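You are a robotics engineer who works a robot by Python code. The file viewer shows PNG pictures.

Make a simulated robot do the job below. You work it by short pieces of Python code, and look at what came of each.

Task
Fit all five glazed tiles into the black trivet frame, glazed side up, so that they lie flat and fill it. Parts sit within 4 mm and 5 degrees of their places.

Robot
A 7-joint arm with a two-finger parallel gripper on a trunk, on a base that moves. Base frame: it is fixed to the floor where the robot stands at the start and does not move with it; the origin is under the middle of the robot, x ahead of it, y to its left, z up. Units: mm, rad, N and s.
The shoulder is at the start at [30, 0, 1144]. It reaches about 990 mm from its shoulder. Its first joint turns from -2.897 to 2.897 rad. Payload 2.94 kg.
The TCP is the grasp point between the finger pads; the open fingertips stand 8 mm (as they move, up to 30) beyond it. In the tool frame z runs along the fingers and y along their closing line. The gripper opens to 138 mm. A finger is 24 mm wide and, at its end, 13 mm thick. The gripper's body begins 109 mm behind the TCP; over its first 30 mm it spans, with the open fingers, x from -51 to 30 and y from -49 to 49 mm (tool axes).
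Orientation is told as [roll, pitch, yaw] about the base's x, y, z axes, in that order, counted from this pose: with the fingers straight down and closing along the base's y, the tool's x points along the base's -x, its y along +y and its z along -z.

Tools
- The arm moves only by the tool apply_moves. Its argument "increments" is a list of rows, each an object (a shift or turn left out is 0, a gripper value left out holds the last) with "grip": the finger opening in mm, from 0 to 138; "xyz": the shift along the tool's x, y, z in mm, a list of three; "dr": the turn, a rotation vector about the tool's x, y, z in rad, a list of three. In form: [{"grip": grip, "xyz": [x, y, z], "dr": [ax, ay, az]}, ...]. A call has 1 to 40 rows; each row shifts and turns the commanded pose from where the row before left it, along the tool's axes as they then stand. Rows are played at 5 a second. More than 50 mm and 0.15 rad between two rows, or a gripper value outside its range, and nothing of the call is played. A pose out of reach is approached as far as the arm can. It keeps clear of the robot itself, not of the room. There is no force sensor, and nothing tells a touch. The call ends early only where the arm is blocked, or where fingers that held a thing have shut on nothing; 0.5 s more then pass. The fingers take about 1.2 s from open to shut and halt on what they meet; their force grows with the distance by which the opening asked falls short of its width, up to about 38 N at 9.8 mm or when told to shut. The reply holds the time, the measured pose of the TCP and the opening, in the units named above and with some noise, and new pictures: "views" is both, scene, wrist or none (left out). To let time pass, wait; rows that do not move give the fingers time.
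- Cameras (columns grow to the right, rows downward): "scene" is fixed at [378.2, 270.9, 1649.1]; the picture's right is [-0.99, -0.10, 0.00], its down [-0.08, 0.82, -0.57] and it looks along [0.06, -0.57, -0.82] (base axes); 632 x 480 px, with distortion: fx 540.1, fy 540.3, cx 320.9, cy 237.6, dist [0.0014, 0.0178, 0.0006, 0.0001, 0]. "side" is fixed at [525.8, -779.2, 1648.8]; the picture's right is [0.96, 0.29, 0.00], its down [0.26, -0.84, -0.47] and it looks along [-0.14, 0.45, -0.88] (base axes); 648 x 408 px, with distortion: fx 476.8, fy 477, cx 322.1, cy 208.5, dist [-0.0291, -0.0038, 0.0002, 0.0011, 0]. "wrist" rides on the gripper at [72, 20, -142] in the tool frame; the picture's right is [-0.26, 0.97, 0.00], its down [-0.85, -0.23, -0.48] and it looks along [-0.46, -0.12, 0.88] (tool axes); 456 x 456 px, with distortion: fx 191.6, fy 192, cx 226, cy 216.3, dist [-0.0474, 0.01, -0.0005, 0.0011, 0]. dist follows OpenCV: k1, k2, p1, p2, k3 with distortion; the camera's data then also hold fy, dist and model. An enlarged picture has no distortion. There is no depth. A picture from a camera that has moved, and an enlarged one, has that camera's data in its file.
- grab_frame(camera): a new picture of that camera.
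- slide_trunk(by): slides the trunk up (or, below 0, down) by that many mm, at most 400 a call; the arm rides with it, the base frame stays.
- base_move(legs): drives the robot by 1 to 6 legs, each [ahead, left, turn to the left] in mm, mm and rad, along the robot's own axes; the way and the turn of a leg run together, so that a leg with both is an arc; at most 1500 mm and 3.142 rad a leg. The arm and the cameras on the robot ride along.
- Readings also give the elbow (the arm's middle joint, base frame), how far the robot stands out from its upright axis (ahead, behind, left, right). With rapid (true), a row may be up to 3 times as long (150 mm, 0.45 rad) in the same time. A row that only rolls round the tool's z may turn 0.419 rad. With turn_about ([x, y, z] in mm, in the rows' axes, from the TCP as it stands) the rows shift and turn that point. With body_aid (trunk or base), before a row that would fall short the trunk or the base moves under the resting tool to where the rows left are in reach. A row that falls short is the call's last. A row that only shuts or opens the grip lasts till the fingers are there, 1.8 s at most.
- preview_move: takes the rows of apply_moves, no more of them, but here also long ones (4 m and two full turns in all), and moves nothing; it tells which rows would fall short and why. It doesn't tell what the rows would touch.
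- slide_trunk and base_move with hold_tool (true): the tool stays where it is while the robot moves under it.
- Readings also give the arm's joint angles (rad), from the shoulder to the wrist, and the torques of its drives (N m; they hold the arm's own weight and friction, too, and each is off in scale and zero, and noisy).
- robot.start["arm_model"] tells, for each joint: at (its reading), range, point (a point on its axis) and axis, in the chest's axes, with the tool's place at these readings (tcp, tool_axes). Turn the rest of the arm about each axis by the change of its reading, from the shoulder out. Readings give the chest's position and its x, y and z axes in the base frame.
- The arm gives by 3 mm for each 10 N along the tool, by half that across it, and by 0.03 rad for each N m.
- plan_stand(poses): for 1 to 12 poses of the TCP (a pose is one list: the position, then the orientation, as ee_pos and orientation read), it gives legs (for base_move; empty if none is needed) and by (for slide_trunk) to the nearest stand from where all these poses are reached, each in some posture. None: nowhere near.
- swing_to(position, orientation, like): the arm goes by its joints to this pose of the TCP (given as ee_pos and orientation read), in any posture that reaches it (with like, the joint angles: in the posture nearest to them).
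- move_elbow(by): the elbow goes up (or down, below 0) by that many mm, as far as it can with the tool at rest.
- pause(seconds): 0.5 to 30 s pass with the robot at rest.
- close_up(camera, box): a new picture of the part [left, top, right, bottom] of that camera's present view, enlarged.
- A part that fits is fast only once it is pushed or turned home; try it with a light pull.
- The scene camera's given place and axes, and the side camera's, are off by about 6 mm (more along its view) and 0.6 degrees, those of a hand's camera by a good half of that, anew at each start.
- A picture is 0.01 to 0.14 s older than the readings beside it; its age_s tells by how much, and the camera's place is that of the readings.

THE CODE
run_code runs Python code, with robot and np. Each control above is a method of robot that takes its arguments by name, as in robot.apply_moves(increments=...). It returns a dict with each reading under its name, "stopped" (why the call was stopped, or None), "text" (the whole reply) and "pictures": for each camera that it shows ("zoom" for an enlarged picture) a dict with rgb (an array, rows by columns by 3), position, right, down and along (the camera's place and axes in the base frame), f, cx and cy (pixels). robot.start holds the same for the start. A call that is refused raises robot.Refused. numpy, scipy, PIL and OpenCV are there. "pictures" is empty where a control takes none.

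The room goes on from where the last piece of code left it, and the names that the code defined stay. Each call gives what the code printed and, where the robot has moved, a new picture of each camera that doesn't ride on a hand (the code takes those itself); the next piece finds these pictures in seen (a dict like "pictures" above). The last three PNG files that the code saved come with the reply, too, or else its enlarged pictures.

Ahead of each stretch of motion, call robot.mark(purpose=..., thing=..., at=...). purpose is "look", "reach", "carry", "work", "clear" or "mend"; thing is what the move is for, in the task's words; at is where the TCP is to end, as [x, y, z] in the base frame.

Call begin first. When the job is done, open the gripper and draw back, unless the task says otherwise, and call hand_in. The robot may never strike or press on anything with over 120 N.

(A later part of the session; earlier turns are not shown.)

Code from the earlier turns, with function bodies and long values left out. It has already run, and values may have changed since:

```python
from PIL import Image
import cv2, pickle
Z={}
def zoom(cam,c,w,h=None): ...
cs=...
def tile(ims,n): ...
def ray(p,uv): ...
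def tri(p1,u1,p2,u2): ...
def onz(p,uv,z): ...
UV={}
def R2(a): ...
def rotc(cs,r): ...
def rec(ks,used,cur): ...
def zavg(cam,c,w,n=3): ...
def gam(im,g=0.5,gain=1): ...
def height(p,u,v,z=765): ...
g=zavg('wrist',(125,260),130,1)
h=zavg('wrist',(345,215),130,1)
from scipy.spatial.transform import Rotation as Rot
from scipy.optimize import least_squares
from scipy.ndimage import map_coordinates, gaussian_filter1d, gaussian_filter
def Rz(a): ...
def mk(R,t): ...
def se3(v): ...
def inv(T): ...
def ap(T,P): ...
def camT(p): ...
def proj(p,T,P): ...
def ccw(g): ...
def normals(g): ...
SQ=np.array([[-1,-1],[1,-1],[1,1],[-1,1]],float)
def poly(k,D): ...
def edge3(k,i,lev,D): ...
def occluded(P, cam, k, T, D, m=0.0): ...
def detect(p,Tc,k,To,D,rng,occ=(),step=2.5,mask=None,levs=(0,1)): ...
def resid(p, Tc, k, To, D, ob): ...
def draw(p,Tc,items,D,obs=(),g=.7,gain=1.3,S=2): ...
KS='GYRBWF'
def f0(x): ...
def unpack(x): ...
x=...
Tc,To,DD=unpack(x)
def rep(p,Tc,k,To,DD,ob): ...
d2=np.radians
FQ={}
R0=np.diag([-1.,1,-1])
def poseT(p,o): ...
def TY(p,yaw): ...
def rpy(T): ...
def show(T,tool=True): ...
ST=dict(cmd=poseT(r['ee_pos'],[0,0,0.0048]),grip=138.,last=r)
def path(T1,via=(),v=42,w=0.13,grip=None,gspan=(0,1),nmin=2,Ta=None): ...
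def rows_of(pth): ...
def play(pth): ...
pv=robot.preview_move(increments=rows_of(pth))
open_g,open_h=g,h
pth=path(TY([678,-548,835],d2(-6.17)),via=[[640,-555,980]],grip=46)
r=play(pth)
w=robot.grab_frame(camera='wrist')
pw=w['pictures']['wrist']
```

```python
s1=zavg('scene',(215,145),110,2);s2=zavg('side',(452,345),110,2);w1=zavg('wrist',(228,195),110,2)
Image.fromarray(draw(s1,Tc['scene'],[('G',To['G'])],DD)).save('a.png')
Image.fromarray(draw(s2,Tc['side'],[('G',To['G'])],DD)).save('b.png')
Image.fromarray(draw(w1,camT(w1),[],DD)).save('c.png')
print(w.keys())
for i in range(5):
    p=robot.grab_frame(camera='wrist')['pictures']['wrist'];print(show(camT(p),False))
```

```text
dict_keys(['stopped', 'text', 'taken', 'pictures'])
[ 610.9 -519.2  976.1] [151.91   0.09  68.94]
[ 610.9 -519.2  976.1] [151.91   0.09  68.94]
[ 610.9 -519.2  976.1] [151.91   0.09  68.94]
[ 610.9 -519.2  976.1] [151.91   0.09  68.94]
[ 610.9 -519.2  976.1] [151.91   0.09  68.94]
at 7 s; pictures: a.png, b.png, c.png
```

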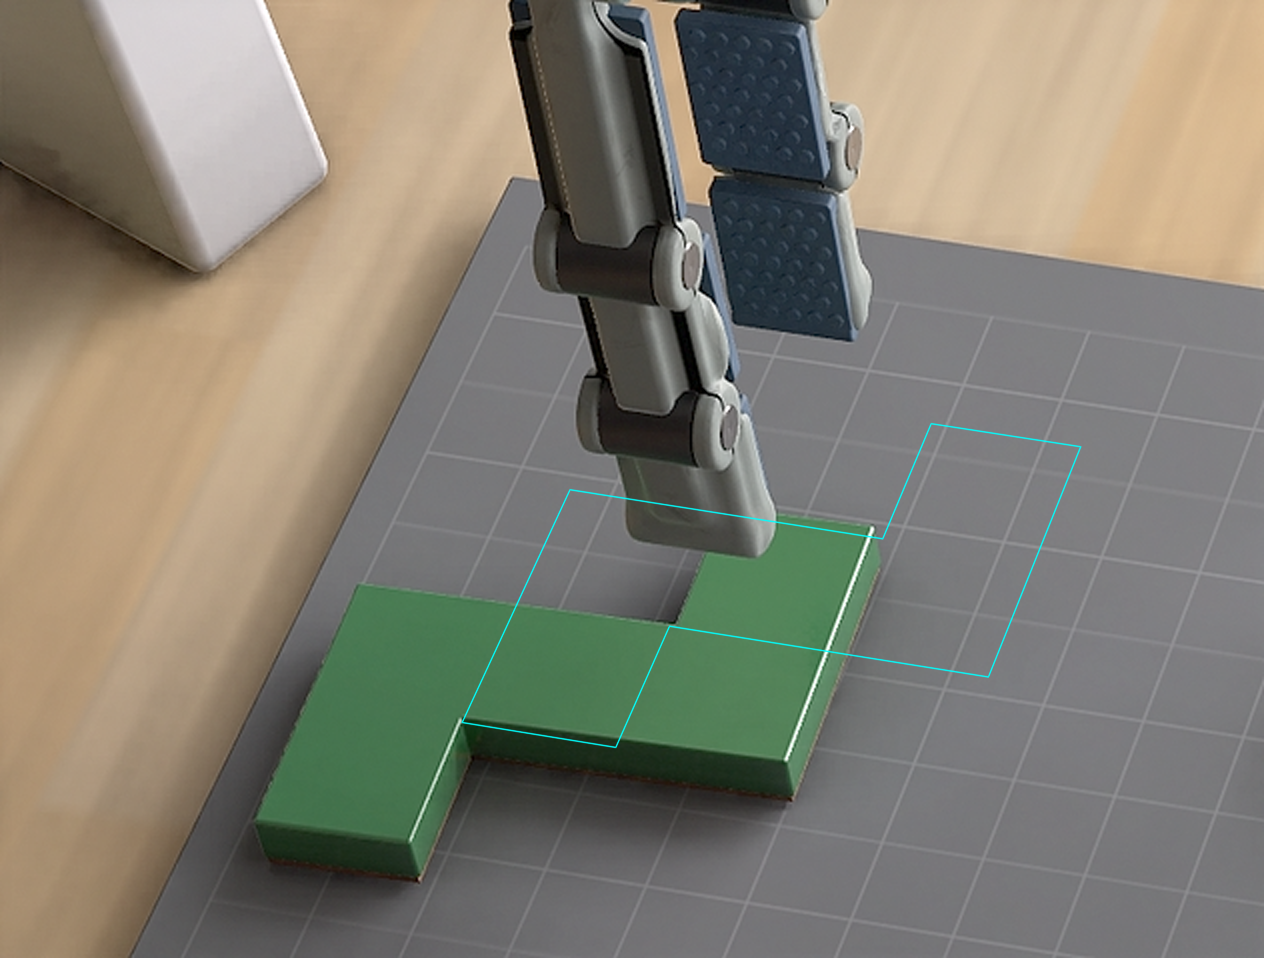

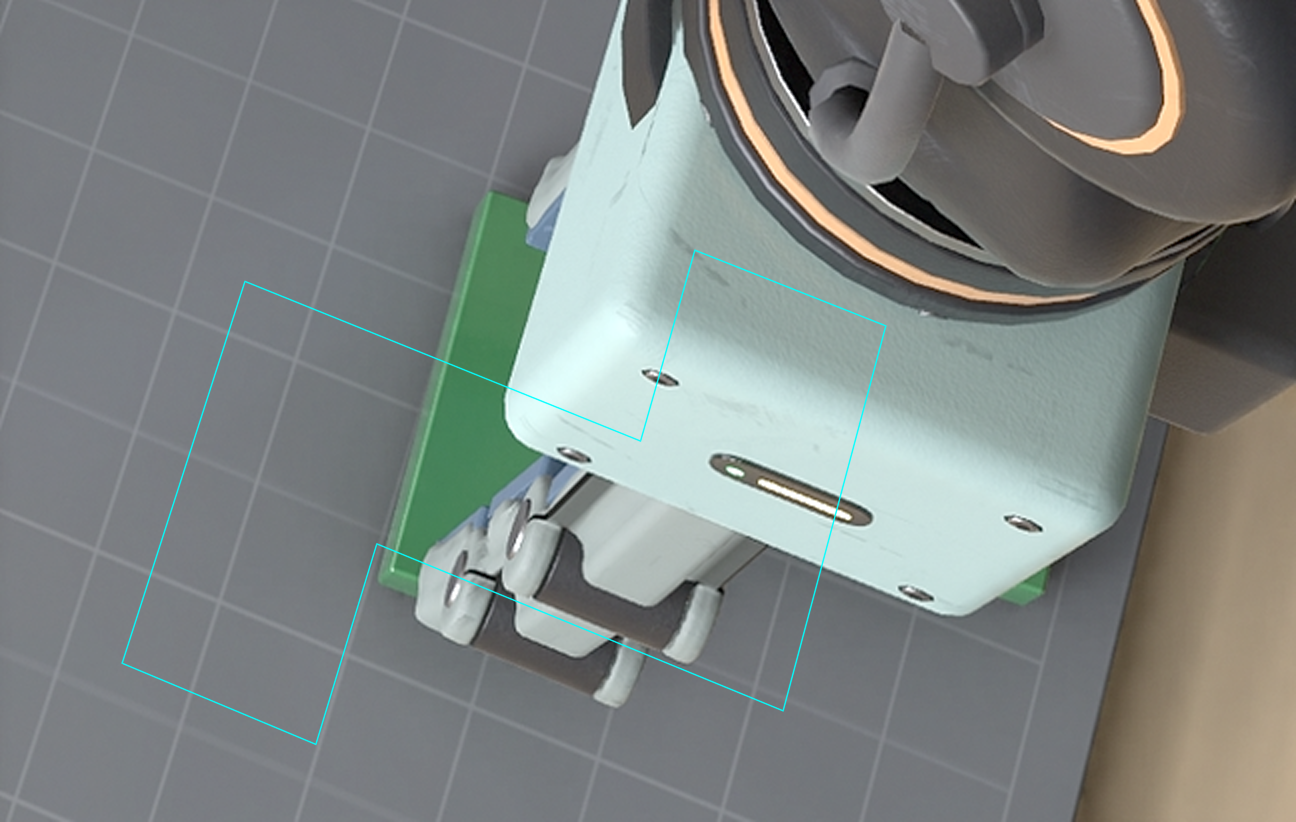

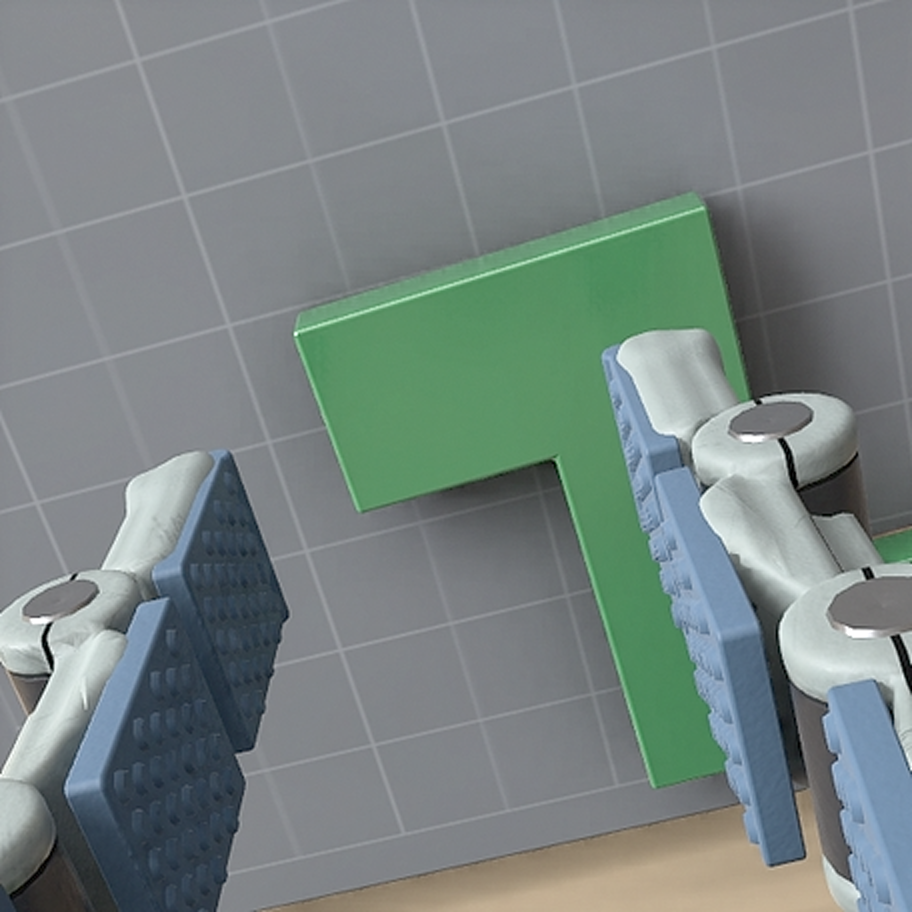

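```python
TC=dict(Tc);TO=dict(To);D=dict(DD);ZM=x[12]
h2=lambda u:(np.array(u,float)+.5)/2-.5
def withT(p,T): 
    q=dict(p);q.update(position=T[:3,3],right=T[:3,0],down=T[:3,1],along=T[:3,2]);return q
print(poly('G',D)[0])
pts={(1,-1):(358,584),(-1,-3):(874,527),(-1,1):(786,760),(1,3):(255,820)}
src=np.array([[47.35*a,15.35*b if abs(b)==1 else 47.35*np.sign(b),0] for a,b in pts])
def fG(v): return (proj(s1,TC['scene'],ap(mk(Rz(v[2]),[v[0],v[1],ZM+12]),src))-h2(list(pts.values()))).ravel()
so=least_squares(fG,[720,-530,-.1]);print(so.x,np.degrees(so.x[2]),so.fun)
TO['G']=mk(Rz(so.x[2]),[so.x[0],so.x[1],ZM+12])
# rough wrist pose from corner points
Pw=np.vstack([ap(TO['G'],[[-47.35,-47.35,0],[-47.35,15.35,0],[-16.65,-47.35,0],[-16.65,-15.35,0],[47.35,-15.35,0]])])
uw=h2([(295,334),(708,207),(359,512),(556,458),(653,787)])
Pf=np.vstack([ap(TO['Y'],[[31.35,-15.35,0],[31.35,15.35,0],[-.65,-47.35,0]]),ap(TO['F'],[[92.6,-92.6,0]])])
uf=h2([(358,161),(416,142),(273,107),(718,330)])
Tw0=camT(pw)
so=least_squares(lambda v:np.r_[(proj(w1,Tw0@se3(v),Pw)-uw).ravel()/4,(proj(pw,Tw0@se3(v),Pf)-uf).ravel()],np.zeros(6));print(so.x[:3],np.degrees(so.x[3:]),so.fun)
Tw=Tw0@se3(so.x);print(show(Tw,False),show(Tw0,False))
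w2=zavg('wrist',(190,60),170,2);w3=zavg('wrist',(380,90),180,2)
for it in range(2):
    obs=[(w1,'G',detect(w1,Tw,'G',TO['G'],D,1.5)),(w2,'Y',detect(w2,Tw,'Y',TO['Y'],D,1.5)),(w3,'Fi',detect(w3,Tw,'Fi',TO['F'],D,1.5)),(w3,'Fo',detect(w3,Tw,'Fo',TO['F'],D,1.5))]
    og=detect(s1,TC['scene'],'G',TO['G'],D,1.2)
    def ff(v):
        TT=dict(TO);TT['G']=TO['G']@se3([v[6],v[7],0,0,0,v[8]])
        return np.concatenate([resid(p,Tw@se3(v),k,TT[k[0]],D,ob) for p,k,ob in obs]+[resid(s1,TC['scene'],'G',TT['G'],D,og)])
    so=least_squares(ff,np.zeros(9),loss='soft_l1',f_scale=.15,x_scale='jac');v=so.x;Tw=Tw@se3(v);TO['G']=TO['G']@se3([v[6],v[7],0,0,0,v[8]])
    print(show(Tw,False),show(TO['G'],False))
for p,k,ob in obs: print(k,rep(p,Tw,k,TO[k[0]],D,ob))
print('tip corner +x',tri(withT(w1,Tw),h2((229,451)),withT(s1,TC['scene']),h2((853,341))))
print('tip corner -x',tri(withT(w1,Tw),h2((289,615)),withT(s1,TC['scene']),h2((733,323))))
Tm=poseT(r['ee_pos'],r['orientation']);X0=inv(Tm)@Tw0;print(X0)
for u,y in (((229,451),-23.2),((289,615),-23.2),((603,350),23.2)):
    dd=ray(withT(w1,X0),h2(u));print(X0[:3,3]+dd*(y-X0[1,3])/dd[1])
Image.fromarray(draw(w2,Tw,[('Y',TO['Y'])],D,[obs[1][2]])).save('a.png')
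Image.fromarray(draw(w3,Tw,[('Fi',TO['F']),('Fo',TO['F'])],D,[obs[2][2],obs[3][2]],gain=2)).save('b.png')
```

```text
[[ 47.35  47.35]
 [ 16.65  47.35]
 [ 16.65  15.35]
 [-47.35  15.35]
 [-47.35 -47.35]
 [-16.65 -47.35]
 [-16.65 -15.35]
 [ 47.35 -15.35]]
[ 712.99 -520.92   -0.07] -4.148304071188976 [-0.04 -0.99  0.37 -0.99  0.36  0.82 -0.67  0.99]
[  0.04  10.02 -17.52] [ 1.35 -0.71  0.47] [-0.05 -0.76  0.13 -1.16  0.37 -0.03  0.43 -0.55  1.02  0.58 -0.25  0.05 -0.09 -0.73 -0.54  0.79 -0.71  1.87]
[ 611.48 -519.05  996.27] [153.28   0.49  68.19] [ 610.9 -518.9  976.1] [151.93   0.08  68.94]
[ 607.24 -517.86  995.98] [152.31   0.43  68.56] [ 713.28 -521.26  768.55] [ 0.    0.   -4.12]
[ 606.83 -517.37  995.83] [152.21   0.49  68.71] [ 713.24 -521.05  768.55] [ 0.    0.   -4.13]
G 1b:0.06 2t:0.14 3b:0.03 4t:0.15 5t:0.02 6t:-0.01 7t:-0.10
Y 0t:-0.15 1b:0.07 2b:-0.30 3b:0.06 5t:0.68 6t:-0.04 7b:0.04
Fi 0t:-0.02 1t:0.90
Fo 1t:0.64
tip corner +x (array([ 661.8, -568.7,  814. ]), array([1.33, 0.06, 0.39]))
tip corner -x (array([ 685.13, -570.73,  814.57]), array([ 1.05, -0.1 ,  0.49]))
[[  -0.26   -0.85   -0.46   70.53]
 [   0.97   -0.23   -0.12   21.68]
 [  -0.     -0.48    0.88 -142.9 ]
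 [   0.      0.      0.      1.  ]]
[  5.74 -23.2   42.98]
[-18.99 -23.2   43.84]
[ 43.39  23.2  -64.26]
at 7 s; pictures: a.png, b.png
```

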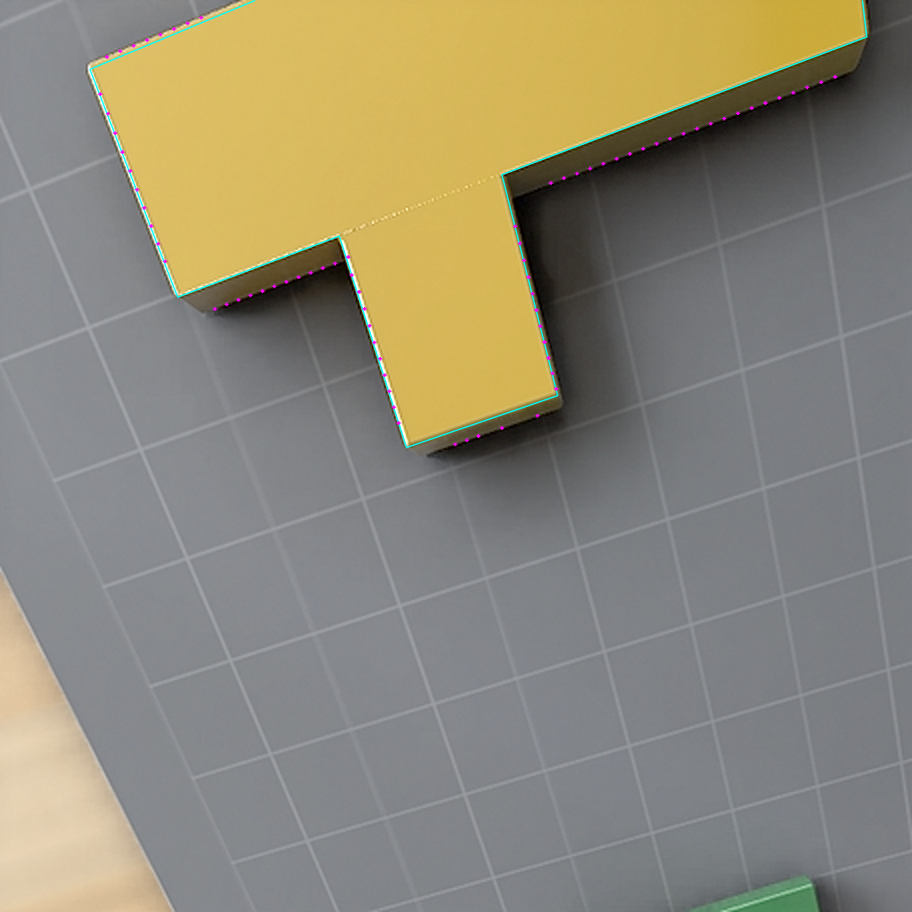

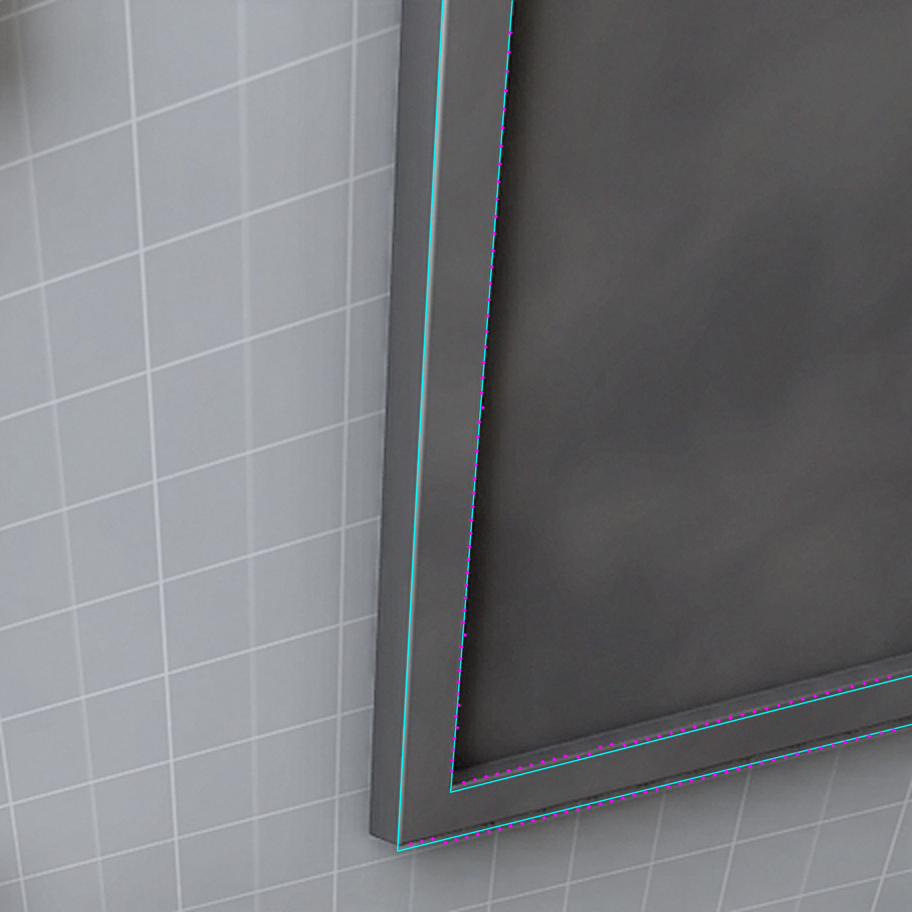

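```python
TM=mk(Rz(d2(-6.17)),[TO['F'][0,3],TO['F'][1,3],ZM])
def rect(p,Tc,T,xr,yr,res=.25):
    X,Y=np.meshgrid(np.arange(*xr,res),np.arange(*yr,res),indexing='ij')
    uv=proj(p,Tc,ap(T,np.stack([X,Y,0*X],-1))).astype(np.float32)
    return cv2.remap(p['rgb'].astype(np.float32),uv[...,0],uv[...,1],cv2.INTER_LINEAR,borderValue=(np.nan,)*3)
import warnings;warnings.filterwarnings('ignore')
from scipy.signal import find_peaks
for cam in cs:
    M=np.nanmean([rect(Z[cam,k],TC[cam],TM,(-160,200),(-380,400)).mean(-1) for k in KS],0)
    for ax,o in ((0,-160),(1,-380)):
        g2=-gaussian_filter1d(M,2,axis=ax,order=2);pr=np.nan_to_num(np.nanmedian(g2,1-ax))
        pk=find_peaks(pr,height=.06,distance=20)[0];print(cam,ax,pk*.25+o)
```

```text
scene 0 [-153.75 -146.25 -139.   -130.5  -120.5  -100.5   -60.    -40.25  -20.5    -0.5    19.5    39.5    80.    100.    119.5   139.5   159.5   168.25
  180.75]
scene 1 [-360.25 -340.5  -320.75 -300.5  -280.5  -220.75 -200.25 -180.5  -160.25 -140.5  -120.5  -101.75  -91.    -82.75   74.5    84.75   92.75   99.5
  120.    139.5   160.    199.5   220.5   239.75  260.    300.    319.5   340.    358.75  364.75  373.  ]
side 0 [-137.75 -130.25 -120.5  -100.5   -60.    -40.5   -20.5    -0.5    19.5    39.5    80.5   100.    119.5   139.5   159.5   168.5   175.  ]
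side 1 [-340.25 -320.5  -300.5  -280.25 -220.5  -200.   -180.25 -160.   -140.25 -120.25 -100.25  -92.75  -86.5   -75.75   83.5    89.25   99.5   120.
  139.5   160.    179.75  200.    220.25  239.5   259.75  319.5   339.75  358.25  395.5 ]
at 7 s; pictures: none, as the robot has not moved
```

```python
TM=TM@se3([-.4,-.3,0,0,0,0])
MC={c_:inv(TM)@TC[c_] for c_ in TC};MO={k:inv(TM)@TO[k] for k in TO};Mw=inv(TM)@Tw
GPTS=[]
for gx in range(-120,161,20):
    for gy in range(-340,340,20):
        for o in (6,14): GPTS.append((gx,gy+o,0,0))
for gy in range(-340,341,20):
    for gx in range(-120,160,20):
        for o in (6,14): GPTS.append((gx+o,gy,0,1))
GPTS=np.array(GPTS,float);GPTS=GPTS[np.max(np.abs(GPTS[:,:2]),1)>105]
def gdetect(p,T,rng=1.5):
    im=p['rgb'].astype(np.float32);H,W=im.shape[:2];F=im@np.array([.3,.59,.11],np.float32);sat=gaussian_filter((im.max(-1)-im.min(-1))/(im.max(-1)+5),1);out=[]
    G=GPTS[ap(inv(T),GPTS[:,:3])[:,2]>60];uv=proj(p,T,G[:,:3]);ok=(uv.min(1)>8)&(uv[:,0]<W-9)&(uv[:,1]<H-9)
    for g_,q in zip(G[ok],uv[ok]):
        u=np.array([0,1.,0]) if g_[3]==0 else np.array([1.,0,0])
        t_=proj(p,T,g_[:3]+u)-q;s_=np.linalg.norm(t_);t_/=s_;n_=np.array([t_[1],-t_[0]])
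        R_=max(rng*s_,3);ss=np.arange(-R_-4,R_+4.01,.25)
        pts=q+ss[:,None,None]*n_+np.linspace(-3.5,3.5,15)[None,:,None]*t_*s_
        if pts.min()<1 or pts[...,0].max()>W-2 or pts[...,1].max()>H-2: continue
        if map_coordinates(sat,[pts[::6,::3,1],pts[::6,::3,0]],order=0).max()>.25: continue
        A=map_coordinates(F,[pts[...,1],pts[...,0]],order=1);pr=A.mean(1)
        if A.std(1).max()>5 or abs(pr[0]-pr[-1])>6: continue
        gr=-gaussian_filter1d(pr,5,order=2,truncate=6)*16;j=12+np.argmax(gr[12:-12])
        if j==12 or j==len(gr)-13 or gr[j]<.35 or pr[j]-max(pr[0],pr[-1])<1.5: continue
        dj=.5*(gr[j-1]-gr[j+1])/(gr[j-1]-2*gr[j]+gr[j+1])
        out.append((*g_,*(q+(ss[j]+.25*dj)*n_),*n_))
    return np.array(out).reshape(-1,8)
def gres(p,T,ob): return np.sum((proj(p,T,ob[:,:3])-ob[:,4:6])*ob[:,6:8],1)
def intr(p,a):
    q=dict(p);q['f']=p['f']*(1+a[0]);q['cx']=p['cx']+a[1]*p['f'];q['cy']=p['cy']+a[2]*p['f'];return q
def gfit(ps,T,rngs=(2,1),free=0,verbose=True):
    a=np.zeros(3)
    for rng in rngs:
        obs=[gdetect(intr(p,a),T,rng) for p in ps]
        f=lambda v:np.concatenate([gres(intr(p,np.r_[v[6:],np.zeros(3-free)]),T@se3(v),ob) for p,ob in zip(ps,obs)])
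        so=least_squares(f,np.r_[np.zeros(6),a[:free]],loss='soft_l1',f_scale=.3,x_scale='jac')
        so=least_squares(f,so.x,loss='cauchy',f_scale=.4,x_scale='jac');T=T@se3(so.x);a[:free]=so.x[6:]
    if verbose: print('grid',[len(o) for o in obs],'mad px',[round(float(np.median(np.abs(gres(intr(p,a),T,o)))),2) for p,o in zip(ps,obs)],show(T,False),a*100 if free else '')
    return T
for cam in cs:
    ps=[Z[cam,k] for k in KS]+[FQ[cam,j] for j in range(4)]
    for fr in (1,0): T=gfit(ps,MC[cam],free=fr)
    print(cam,show(MC[cam],False));MC[cam]=T
for fr in (1,0): T=gfit([w1,w2,w3],Mw,free=fr)
print(show(Mw,False));Mw=T
print('tip corner +x',tri(withT(w1,Mw),h2((229,451)),withT(s1,MC['scene']),h2((853,341))))
print('tip corner -x',tri(withT(w1,Mw),h2((289,615)),withT(s1,MC['scene']),h2((733,323))))
print('other',tri(withT(w1,Mw),h2((603,350)),withT(s2,MC['side']),h2((526,243))))
```

```text
grid [307, 245, 166, 124, 70, 247, 103, 142, 80, 43] mad px [0.1, 0.09, 0.19, 0.18, 0.22, 0.19, 0.11, 0.15, 0.2, 0.12] [-311.55  525.8   886.86] [-145.09    0.38 -167.75] [-0.19  0.    0.  ]
grid [307, 245, 165, 124, 70, 247, 103, 142, 80, 43] mad px [0.1, 0.07, 0.16, 0.1, 0.1, 0.19, 0.1, 0.19, 0.2, 0.12] [-312.11  527.02  888.08] [-145.07    0.4  -167.75] 
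scene [-311.19  527.78  888.79] [-145.06    0.32 -167.76]
grid [202, 146, 288, 236, 139, 308, 35, 57, 79, 82] mad px [0.16, 0.07, 0.12, 0.1, 0.07, 0.14, 0.2, 0.44, 0.27, 0.21] [ -53.59 -494.18  891.45] [-151.93    0.04   22.68] [-0.03  0.    0.  ]
grid [202, 146, 288, 236, 139, 308, 35, 57, 79, 82] mad px [0.16, 0.07, 0.13, 0.1, 0.08, 0.14, 0.21, 0.44, 0.26, 0.21] [ -53.58 -494.36  891.66] [-151.93    0.04   22.68] 
side [ -51.41 -493.99  892.78] [-151.91    0.18   22.69]
grid [93, 174, 133] mad px [0.22, 0.11, 0.11] [  -0.21 -229.51  238.07] [152.1   -0.06  74.75] [-0.09  0.    0.  ]
grid [93, 174, 133] mad px [0.22, 0.11, 0.12] [  -0.34 -229.5   238.22] [152.09  -0.06  74.75] 
[   0.75 -227.24  239.28] [152.21   0.49  74.88]
tip corner +x (array([  60.96, -273.1 ,   56.4 ]), array([0.48, 0.07, 0.15]))
tip corner -x (array([  84.55, -272.84,   56.64]), array([0.29, 0.  , 0.14]))
other (array([  60.97, -225.8 ,   55.88]), array([0., 0., 0.]))
at 7 s; pictures: none, as the robot has not moved
```

```python
D.update(fi=81.,fo=92.5,fh=13.,t=10.3)
def fit_tile(k,T,views,dof='xyr',rngs=(1.5,.8),occ=(),verbose=True,wb=.3,prior=None):
    ix=['xyzabr'.index(c) for c in dof]
    def upd(v):
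        u=np.zeros(6);u[ix]=v;u[3:]*=.02;return T@se3(u)
    for rng in rngs:
        obs=[detect(p,Tc_,k,T,D,rng,occ=occ) for p,Tc_ in views]
        f=lambda v:np.concatenate([resid(p,Tc_,k,upd(v),D,ob)*np.where(ob[:,1]==1,wb,1) for (p,Tc_),ob in zip(views,obs)]+[v*.02])
        so=least_squares(f,np.zeros(len(ix)),loss='soft_l1',f_scale=.1);so=least_squares(f,so.x,loss='cauchy',f_scale=.15);T=upd(so.x)
    if verbose:
        print(k,show(T,False))
        for (p,Tc_),ob in zip(views,obs): print('     ',rep(p,Tc_,k,T,D,ob))
    return T
for k in 'YRBW': MO[k]=fit_tile(k,MO[k],[(Z[c_,k],MC[c_]) for c_ in cs]+([(w2,Mw)] if k=='Y' else []))
MO['G']=fit_tile('G',MO['G'],[(s1,MC['scene']),(w1,Mw)])
print(show(MO['F'],False))
MO['F']=mk(np.eye(3),[0,0,13])
for nm,p,T in [(c_,FQ[c_,j],MC[c_]) for c_ in cs for j in range(4)]+[('w',w3,Mw)]:
    print(nm,[k+' '+rep(p,T,k,MO['F'],D,detect(p,T,k,MO['F'],D,1.2)) for k in ('Fi','Fo')])
TIP=mk(np.eye(3),[0,0,30])
RBM=Rz(d2(6.17))
def toolmeas(p): return camT(p)@inv(XN)
XN=inv(poseT(robot.start['ee_pos'],[0,0,-.0005]))@camT(robot.start['pictures']['wrist'])
print(show(XN,False),show(X0,False),show(toolmeas(pw)),show(toolmeas(w1)),show(toolmeas(w3)))
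```

```text
Y [ -74.89 -250.74   12.  ] [ 0.    0.   -0.02]
      0t:-0.04 1t:-0.05 2b:-0.03 3t:0.39 4b:0.10 5b:-0.07 6t:-0.06 7t:0.44
      0b:-0.01 1t:-0.04 2t:-0.10 3b:0.07 4t:-0.12 5t:0.05 6b:0.06 7b:0.16
      0t:-0.26 1b:0.16 2b:-0.41 3b:0.31 5t:0.03 6t:-0.47 7b:0.36
R [ 90.06 169.    12.  ] [0.   0.   0.01]
      0t:0.23 1t:-0.09 2b:0.27 3t:0.02 5b:-0.09 6t:0.18 7b:-0.07 8t:-0.07 9t:-0.00
      0b:0.27 1t:-0.07 2t:0.04 3t:-0.03 4t:0.15 5b:-0.68 6b:0.29 7b:-1.06 8b:0.09 9t:0.04
B [ 26.61 289.03  12.  ] [0.   0.   0.02]
      1b:-0.24 3b:-0.12 4t:0.02 5t:-0.01
      0t:0.10 1b:-0.91 2t:-0.02 3b:0.03 4b:-0.31 5t:-0.01
W [-102.78  281.76   12.  ] [ 0.    0.   -0.95]
      0b:0.13 1t:0.12 2t:-0.00 3t:-0.03 4b:0.19 5b:-0.18 6t:-0.03 7t:-0.02
      0t:-0.06 1b:-0.45 2b:-0.11 3b:-0.02 4t:-0.05 5t:0.02 6b:0.03 7b:-0.06
G [ 106.88 -219.88   12.  ] [0.   0.   1.89]
      0b:0.12 1b:-0.41 3b:-0.44 4t:-0.42 5t:0.02 6t:-0.42 7t:0.02
      1b:0.00 2t:-0.00 3b:0.13 4t:0.05 5t:-0.29 6t:0.04 7t:-0.28
[ 0.4   0.3  13.18] [0.   0.   0.01]
scene ['Fi 0t:0.08 3t:-0.03', 'Fo 0t:-0.59']
scene ['Fi 0t:0.10 1t:-0.29', 'Fo 0t:-0.58 1t:0.17']
scene ['Fi 1t:-0.31 2t:-0.08', 'Fo 1t:0.18']
scene ['Fi 2t:-0.08 3t:-0.02', 'Fo ']
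side ['Fi 0t:-0.14 3t:0.10', 'Fo 3t:-0.42']
side ['Fi 0t:0.00 1t:-0.59', 'Fo 1t:0.45']
side ['Fi 1t:-0.53 2t:0.56', 'Fo 1t:0.38 2t:0.19']
side ['Fi 2t:0.60 3t:0.05', 'Fo 2t:0.13 3t:-0.39']
w ['Fi 0t:0.07 1t:-0.51', 'Fo 1t:0.34']
[  72.41   20.56 -141.9 ] [-28.49  -0.03 105.16] [  70.53   21.68 -142.9 ] [-28.38   0.06 105.05] [ 679.79 -546.54  833.65] [ 0.06  0.42 -5.9 ] [ 679.84 -546.86  833.68] [ 0.05  0.4  -5.9 ] [ 679.84 -546.86  833.68] [ 0.05  0.4  -5.9 ]
at 7 s; pictures: none, as the robot has not moved
```

```python
MO['F']=mk(np.eye(3),[.3,.3,13])
XN=mk(XN[:3,:3],[72,20,-142])
Mtip=mk(RBM@toolmeas(w1)[:3,:3],[72.7,-249.4,56.3])
XT=inv(Mw)@Mtip     # tip frame in the wrist camera's frame (gap 46)
print(show(Mtip),show(inv(XT),False))
# open fingertip in the tip frame
for u in ((329,70),(363,139)):
    X=inv(XT);dd=ray(withT(open_g,X),np.array(u,float));print('open tip',X[:3,3]+dd*(-69.5-X[1,3])/dd[1])
VW={k:[(Z[c_,k],MC[c_]) for c_ in cs] for k in 'YRBW'};VW['Y'].append((w2,Mw));VW['G']=[(s1,MC['scene']),(w1,Mw)]
OBS={k:[detect(p,T,k,MO[k],D,.9) for p,T in VW[k]] for k in VW}
def fd(v):
    DD=dict(D);DD.update(c=v[0],r=v[1],t=v[2]);o=[]
    for j,k in enumerate(VW):
        T=MO[k]@se3([v[4+3*j],v[5+3*j],v[3],0,0,v[6+3*j]*.02])
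        o+=[resid(p,Tc_,k,T,DD,ob)*np.where(ob[:,1]==1,.3,1) for (p,Tc_),ob in zip(VW[k],OBS[k])]
    return np.concatenate(o)
so=least_squares(fd,np.r_[.65,.5,10.3,0,np.zeros(15)],loss='soft_l1',f_scale=.1);print(so.x,np.median(np.abs(so.fun)))
```

```text
[  72.7 -249.4   56.3] [0.05 0.4  0.27] [  74.21   20.42 -181.39] [-28.31   0.12 105.52]
open tip [ 11.86 -69.5  -21.25]
open tip [-11.92 -69.5  -22.31]
[ 0.65 -1.14  9.   -1.16  0.04 -0.05 -0.01 -0.05  0.04  0.   -0.05  0.09 -0.01  0.    0.09 -0.   -0.06  0.05 -0.01] 0.04489496068062582
at 7 s; pictures: none, as the robot has not moved
```

```python
D.update(r=.3,t=9.7);ZT=11.5
for k in 'GYRBW': MO[k][2,3]=ZT
MEAS=[]
ST['tip']=Mtip;ST['off']=Mtip@inv(toolmeas(w1)@TIP)
def locate(extra=(),n=1):
    ps=[zavg('wrist',c_,w_,n) for c_,w_ in (((228,190),150),((80,80),160),((228,70),140),((376,80),160),((80,220),160),((376,210),160))]
    T=ST['off']@toolmeas(ps[0])@TIP@inv(XT)
    T=gfit(ps,T,rngs=(4,1.5,.8));tip=T@XT
    ST.update(tip=tip,off=tip@inv(toolmeas(ps[0])@TIP),Mw=T,ps=ps)
    MEAS.append((ST['cmd'].copy(),tip,toolmeas(ps[0]),ST['last']['joint angles']))
    print('tip in mat',show(tip),' cmd-equivalent',show(B2M@ST['cmd']@TIP))
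    return ps,T
B2M=mk(RBM,[0,0,0]);B2M[:3,3]=Mtip[:3,3]-RBM@(toolmeas(w1)@TIP)[:3,3]
def cmd_abs(Mt): return inv(B2M)@Mt@inv(TIP)
def MT(p,yaw): return TY(p,d2(yaw))
def Mv(p): return ap(inv(B2M),np.array(p,float))+[0,0,30]
T1=cmd_abs(MT([106.88,-219.88,5.5],1.75));print(show(T1))
robot.mark(purpose='reach',thing='green tile',at=T1[:3,3].round(1).tolist())
r=play(path(T1,via=[Mv([106.88,-219.88,45]),Mv([106.88,-219.88,20])],v=18))
ps,T=locate()
Image.fromarray(draw(ps[0],T,[('G',MO['G'])],D)).save('a.png')
s1b=zavg('scene',(212,155),100,1);Image.fromarray(draw(s1b,MC['scene'],[('G',MO['G'])],D)).save('b.png')
```

```text
[ 716.44 -520.54  782.79] [ 0.    0.   -4.42]
cmd [ 716.44 -520.54  782.79] [ 0.    0.   -4.42] | meas [717.2, -521.7, 789.7] [-0.4  -0.17 -4.35] gap 46.8 t 8.8 stopped None
  q [0.264, 1.115, -0.269, 1.239, 0.319, 0.824, -0.524] tau [-0.93, -13.05, 1.05, -2.95, 0.48, -0.03, -0.1] chest [125.6, -274.5, 1144.8]
grid [91, 95, 108, 38, 62, 107] mad px [0.47, 0.13, 0.11, 0.22, 0.18, 0.08] [  33.03 -200.8   193.89] [151.53   0.19  76.36] 
tip in mat [ 108.15 -219.85   12.73] [-0.34 -0.08  1.88]  cmd-equivalent [ 106.88 -219.88    5.5 ] [0.   0.   1.75]
at 9 s; pictures: scene, side, a.png, b.png
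```

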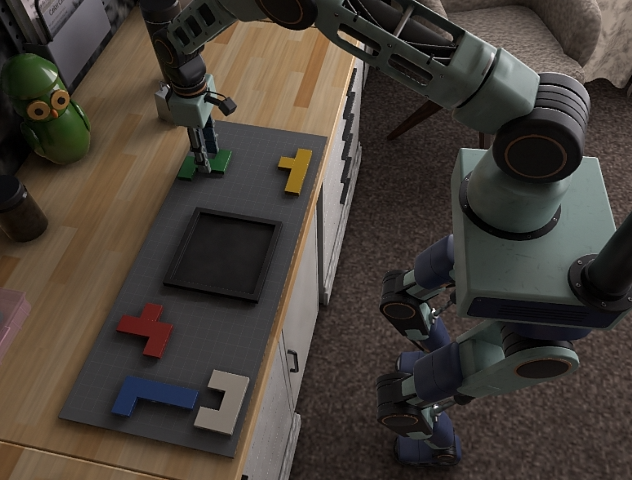

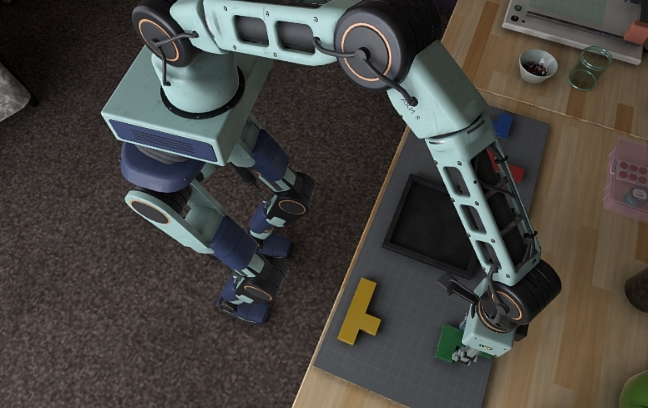

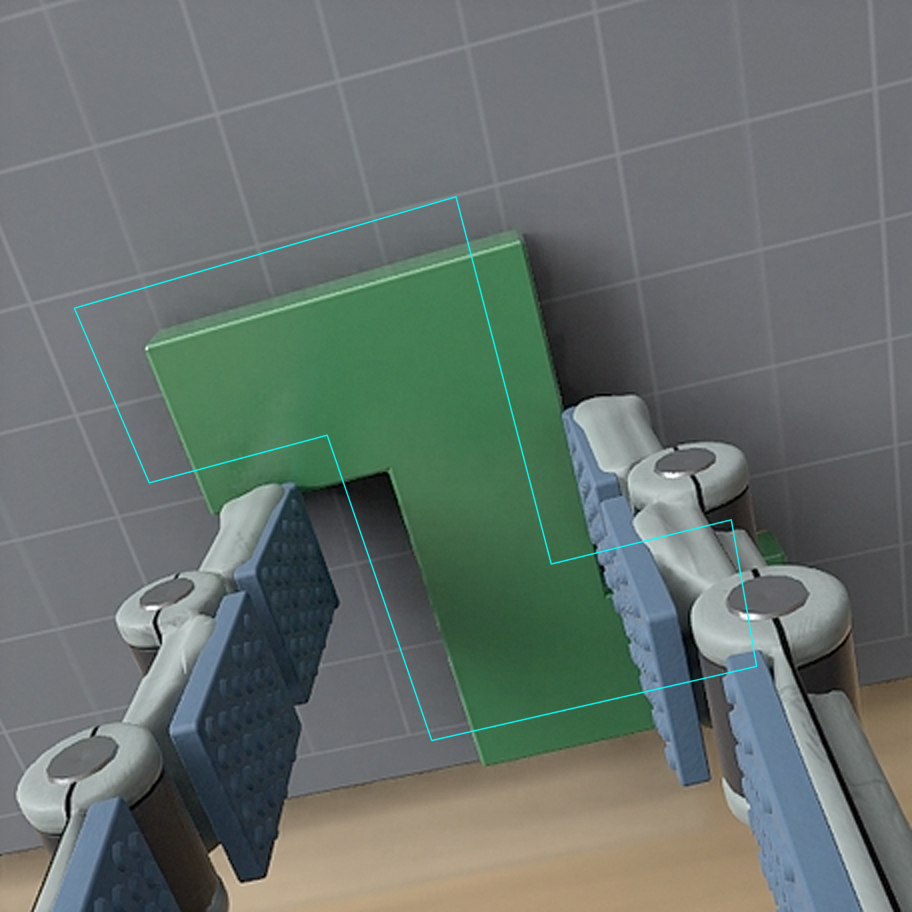

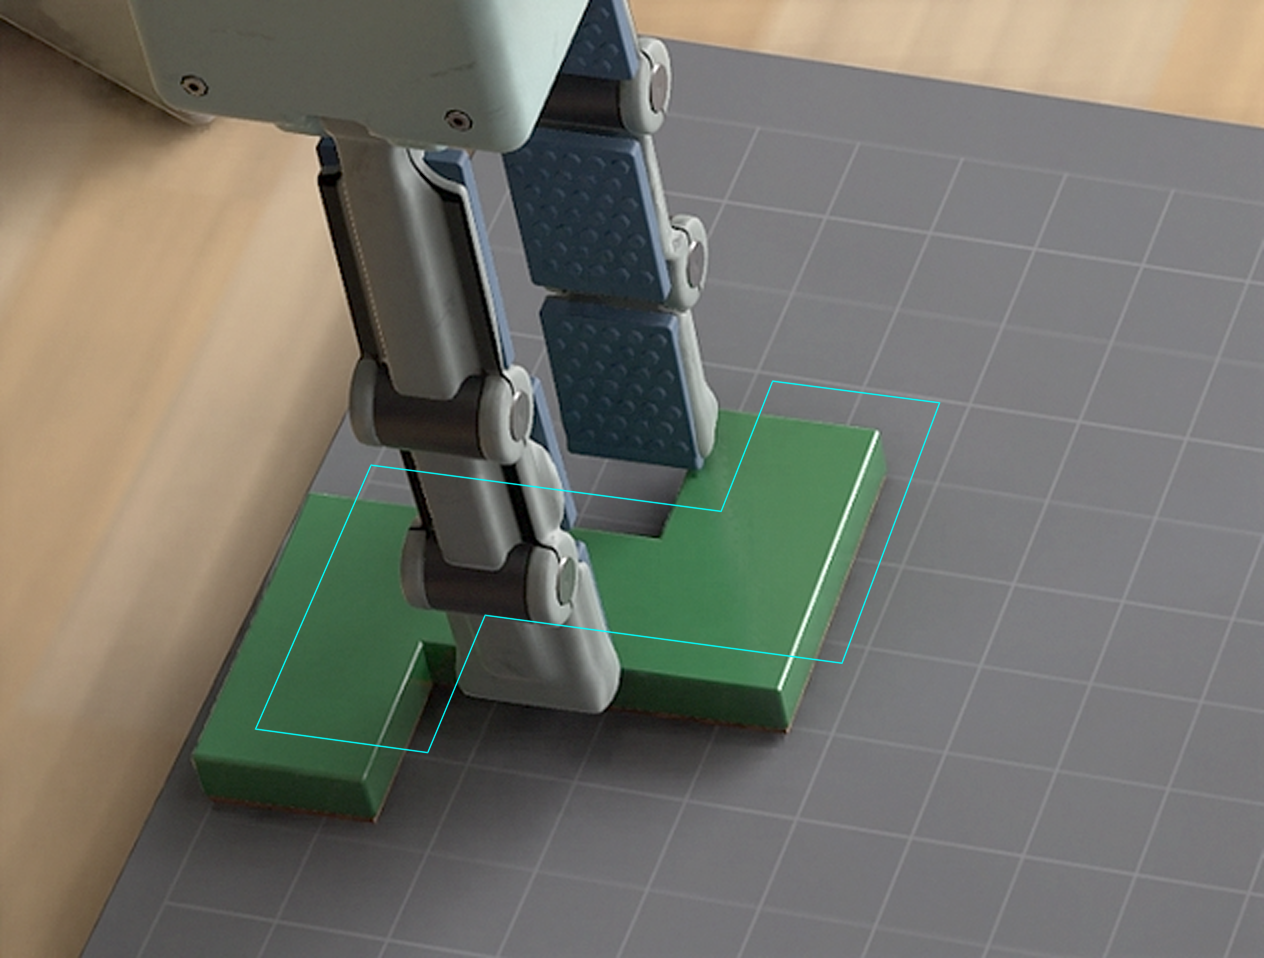

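```python
src=np.array([[-47.35,-47.35,0],[-47.35,15.35,0],[-16.65,-15.35,0],[47.35,-15.35,0]])
uu=h2([(146,349),(523,239),(390,468),(485,766)])
so=least_squares(lambda v:(proj(ps[0],T,ap(mk(Rz(v[2]),[v[0],v[1],ZT]),src))-uu).ravel(),[114,-212,.03])
MO['G']=fit_tile('G',mk(Rz(so.x[2]),[so.x[0],so.x[1],ZT]),[(ps[0],T),(s1b,MC['scene'])])
def yawof(T): return np.degrees(np.arctan2(T[1,0],T[0,0]))
gx,gy=MO['G'][:2,3]
T1=cmd_abs(MT([gx,gy,19],yawof(MO['G'])-.15))
robot.mark(purpose='mend',thing='green tile',at=T1[:3,3].round(1).tolist())
r=play(path(T1,via=[Mv([106.88,-219.88,20]),Mv([108,-218.5,24])],v=10))
ps,T=locate()
s1b=zavg('scene',(212,155),100,1)
MO['G']=fit_tile('G',MO['G'],[(ps[0],T),(s1b,MC['scene'])])
Image.fromarray(draw(ps[0],T,[('G',MO['G'])],D)).save('a.png')
```

```text
G [ 115.28 -211.64   11.5 ] [0.  0.  1.8]
      2t:-0.03 3b:-0.01 4t:0.02 5t:-0.04 6t:0.00 7t:0.08
      0b:0.06 1b:-0.14 2b:0.16 3b:-0.23 4t:-0.04 5t:-0.04 6t:-0.03 7t:-0.06
cmd [ 725.68 -513.25  796.29] [ 0.    0.   -4.52] | meas [725.3, -513.9, 795.9] [ 0.17 -0.06 -4.18] gap 46.3 t 10.1 stopped None
  q [0.255, 1.114, -0.265, 1.215, 0.319, 0.855, -0.508] tau [0.13, -20.83, -1.2, -6.27, -0.01, 0.0, -0.08] chest [126.0, -275.2, 1145.1]
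grid [87, 102, 111, 43, 71, 104] mad px [0.47, 0.13, 0.05, 0.3, 0.15, 0.1] [  40.78 -194.82  200.71] [151.83  -0.22  76.45] 
tip in mat [ 115.28 -212.26   19.13] [0.13 0.11 1.98]  cmd-equivalent [ 115.28 -211.64   19.  ] [0.   0.   1.65]
G [ 115.32 -211.7    11.5 ] [0.   0.   1.79]
      1b:-0.20 2b:-0.11 3b:-0.03 4t:0.02 5t:-0.07 6t:-0.01 7t:0.10
      0b:0.06 1b:-0.16 2b:0.15 3b:-0.24 4t:-0.02 5t:-0.05 6t:-0.01 7t:-0.04
at 10 s; pictures: scene, side, a.png
```

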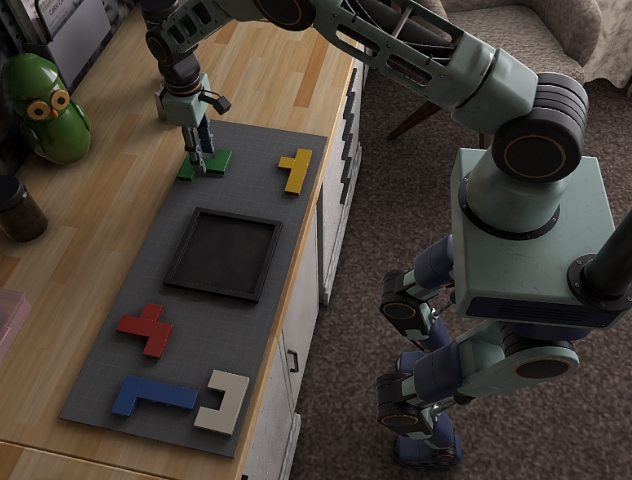

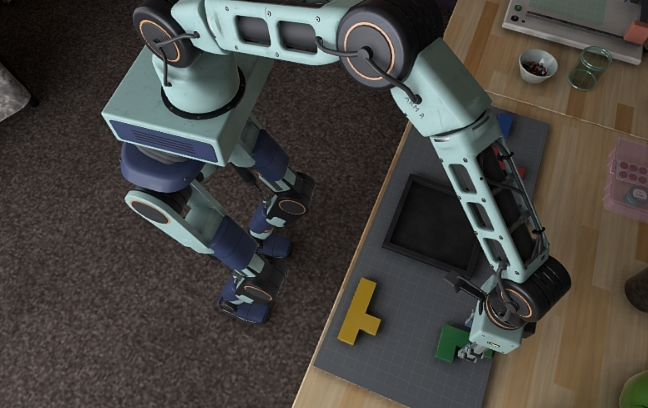

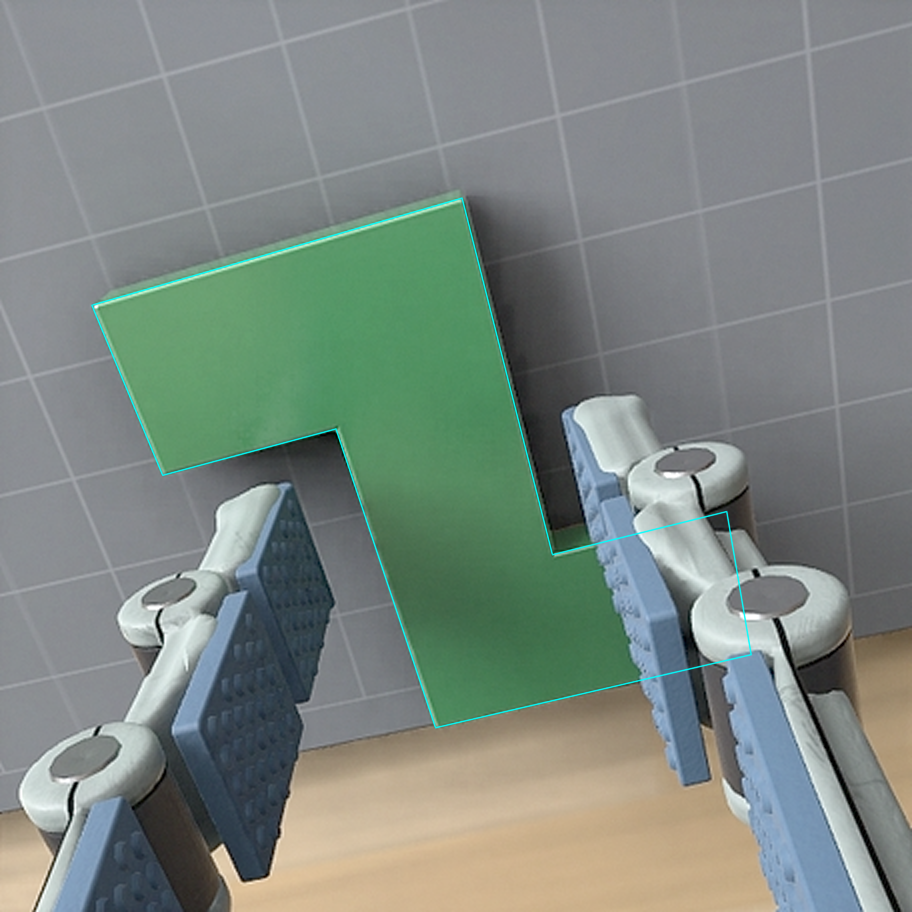

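```python
T1=cmd_abs(MT([gx,gy+.3,6.8],yawof(MO['G'])-.2))
robot.mark(purpose='reach',thing='green tile',at=T1[:3,3].round(1).tolist())
r=play(path(T1,v=6)+[(T1,23)])
ps,T=locate()
s1b=zavg('scene',(212,155),100,1)
MO['G']=fit_tile('G',MO['G'],[(ps[0],T),(s1b,MC['scene'])])
g6=fit_tile('G',MO['G'],[(ps[0],T),(s1b,MC['scene'])],dof='xyzabr')
Image.fromarray(draw(ps[0],T,[('G',MO['G'])],D)).save('a.png')
Image.fromarray(draw(s1b,MC['scene'],[('G',MO['G'])],D)).save('b.png')
```

```text
cmd [ 725.71 -512.95  784.09] [ 0.    0.   -4.58] | meas [725.8, -513.7, 784.2] [ 0.29 -0.06 -4.3 ] gap 30.7 t 11.9 stopped None
  q [0.258, 1.136, -0.258, 1.208, 0.321, 0.838, -0.51] tau [-0.03, -20.93, -1.23, -6.91, 0.01, -0.06, -0.11] chest [125.9, -275.2, 1145.1]
grid [78, 103, 101, 33, 78, 101] mad px [0.5, 0.12, 0.07, 0.19, 0.17, 0.09] [  40.94 -193.43  187.38] [151.81  -0.31  76.45] 
tip in mat [ 115.59 -210.62    5.84] [0.21 0.06 1.97]  cmd-equivalent [ 115.28 -211.34    6.8 ] [0.   0.   1.59]
G [ 115.3  -210.96   11.5 ] [0.   0.   1.83]
      0t:0.24 1b:-0.19 2b:-0.16 3b:0.00 4t:0.01 5t:-0.06 6t:-0.01 7t:0.12
      0b:0.05 1b:-0.14 2b:0.14 3b:-0.24 4t:-0.00 5t:-0.03 6t:0.01 7t:-0.02
G [ 115.26 -210.95   11.49] [-0.11 -0.2   1.88]
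      0t:0.20 1b:-0.26 2b:-0.14 3b:-0.01 4t:0.01 5t:-0.05 6t:0.00 7t:0.07
      0b:0.05 1b:-0.20 2b:0.06 3b:-0.28 4t:0.00 5t:-0.01 6t:-0.05 7t:-0.03
at 12 s; pictures: scene, side, a.png, b.png
```

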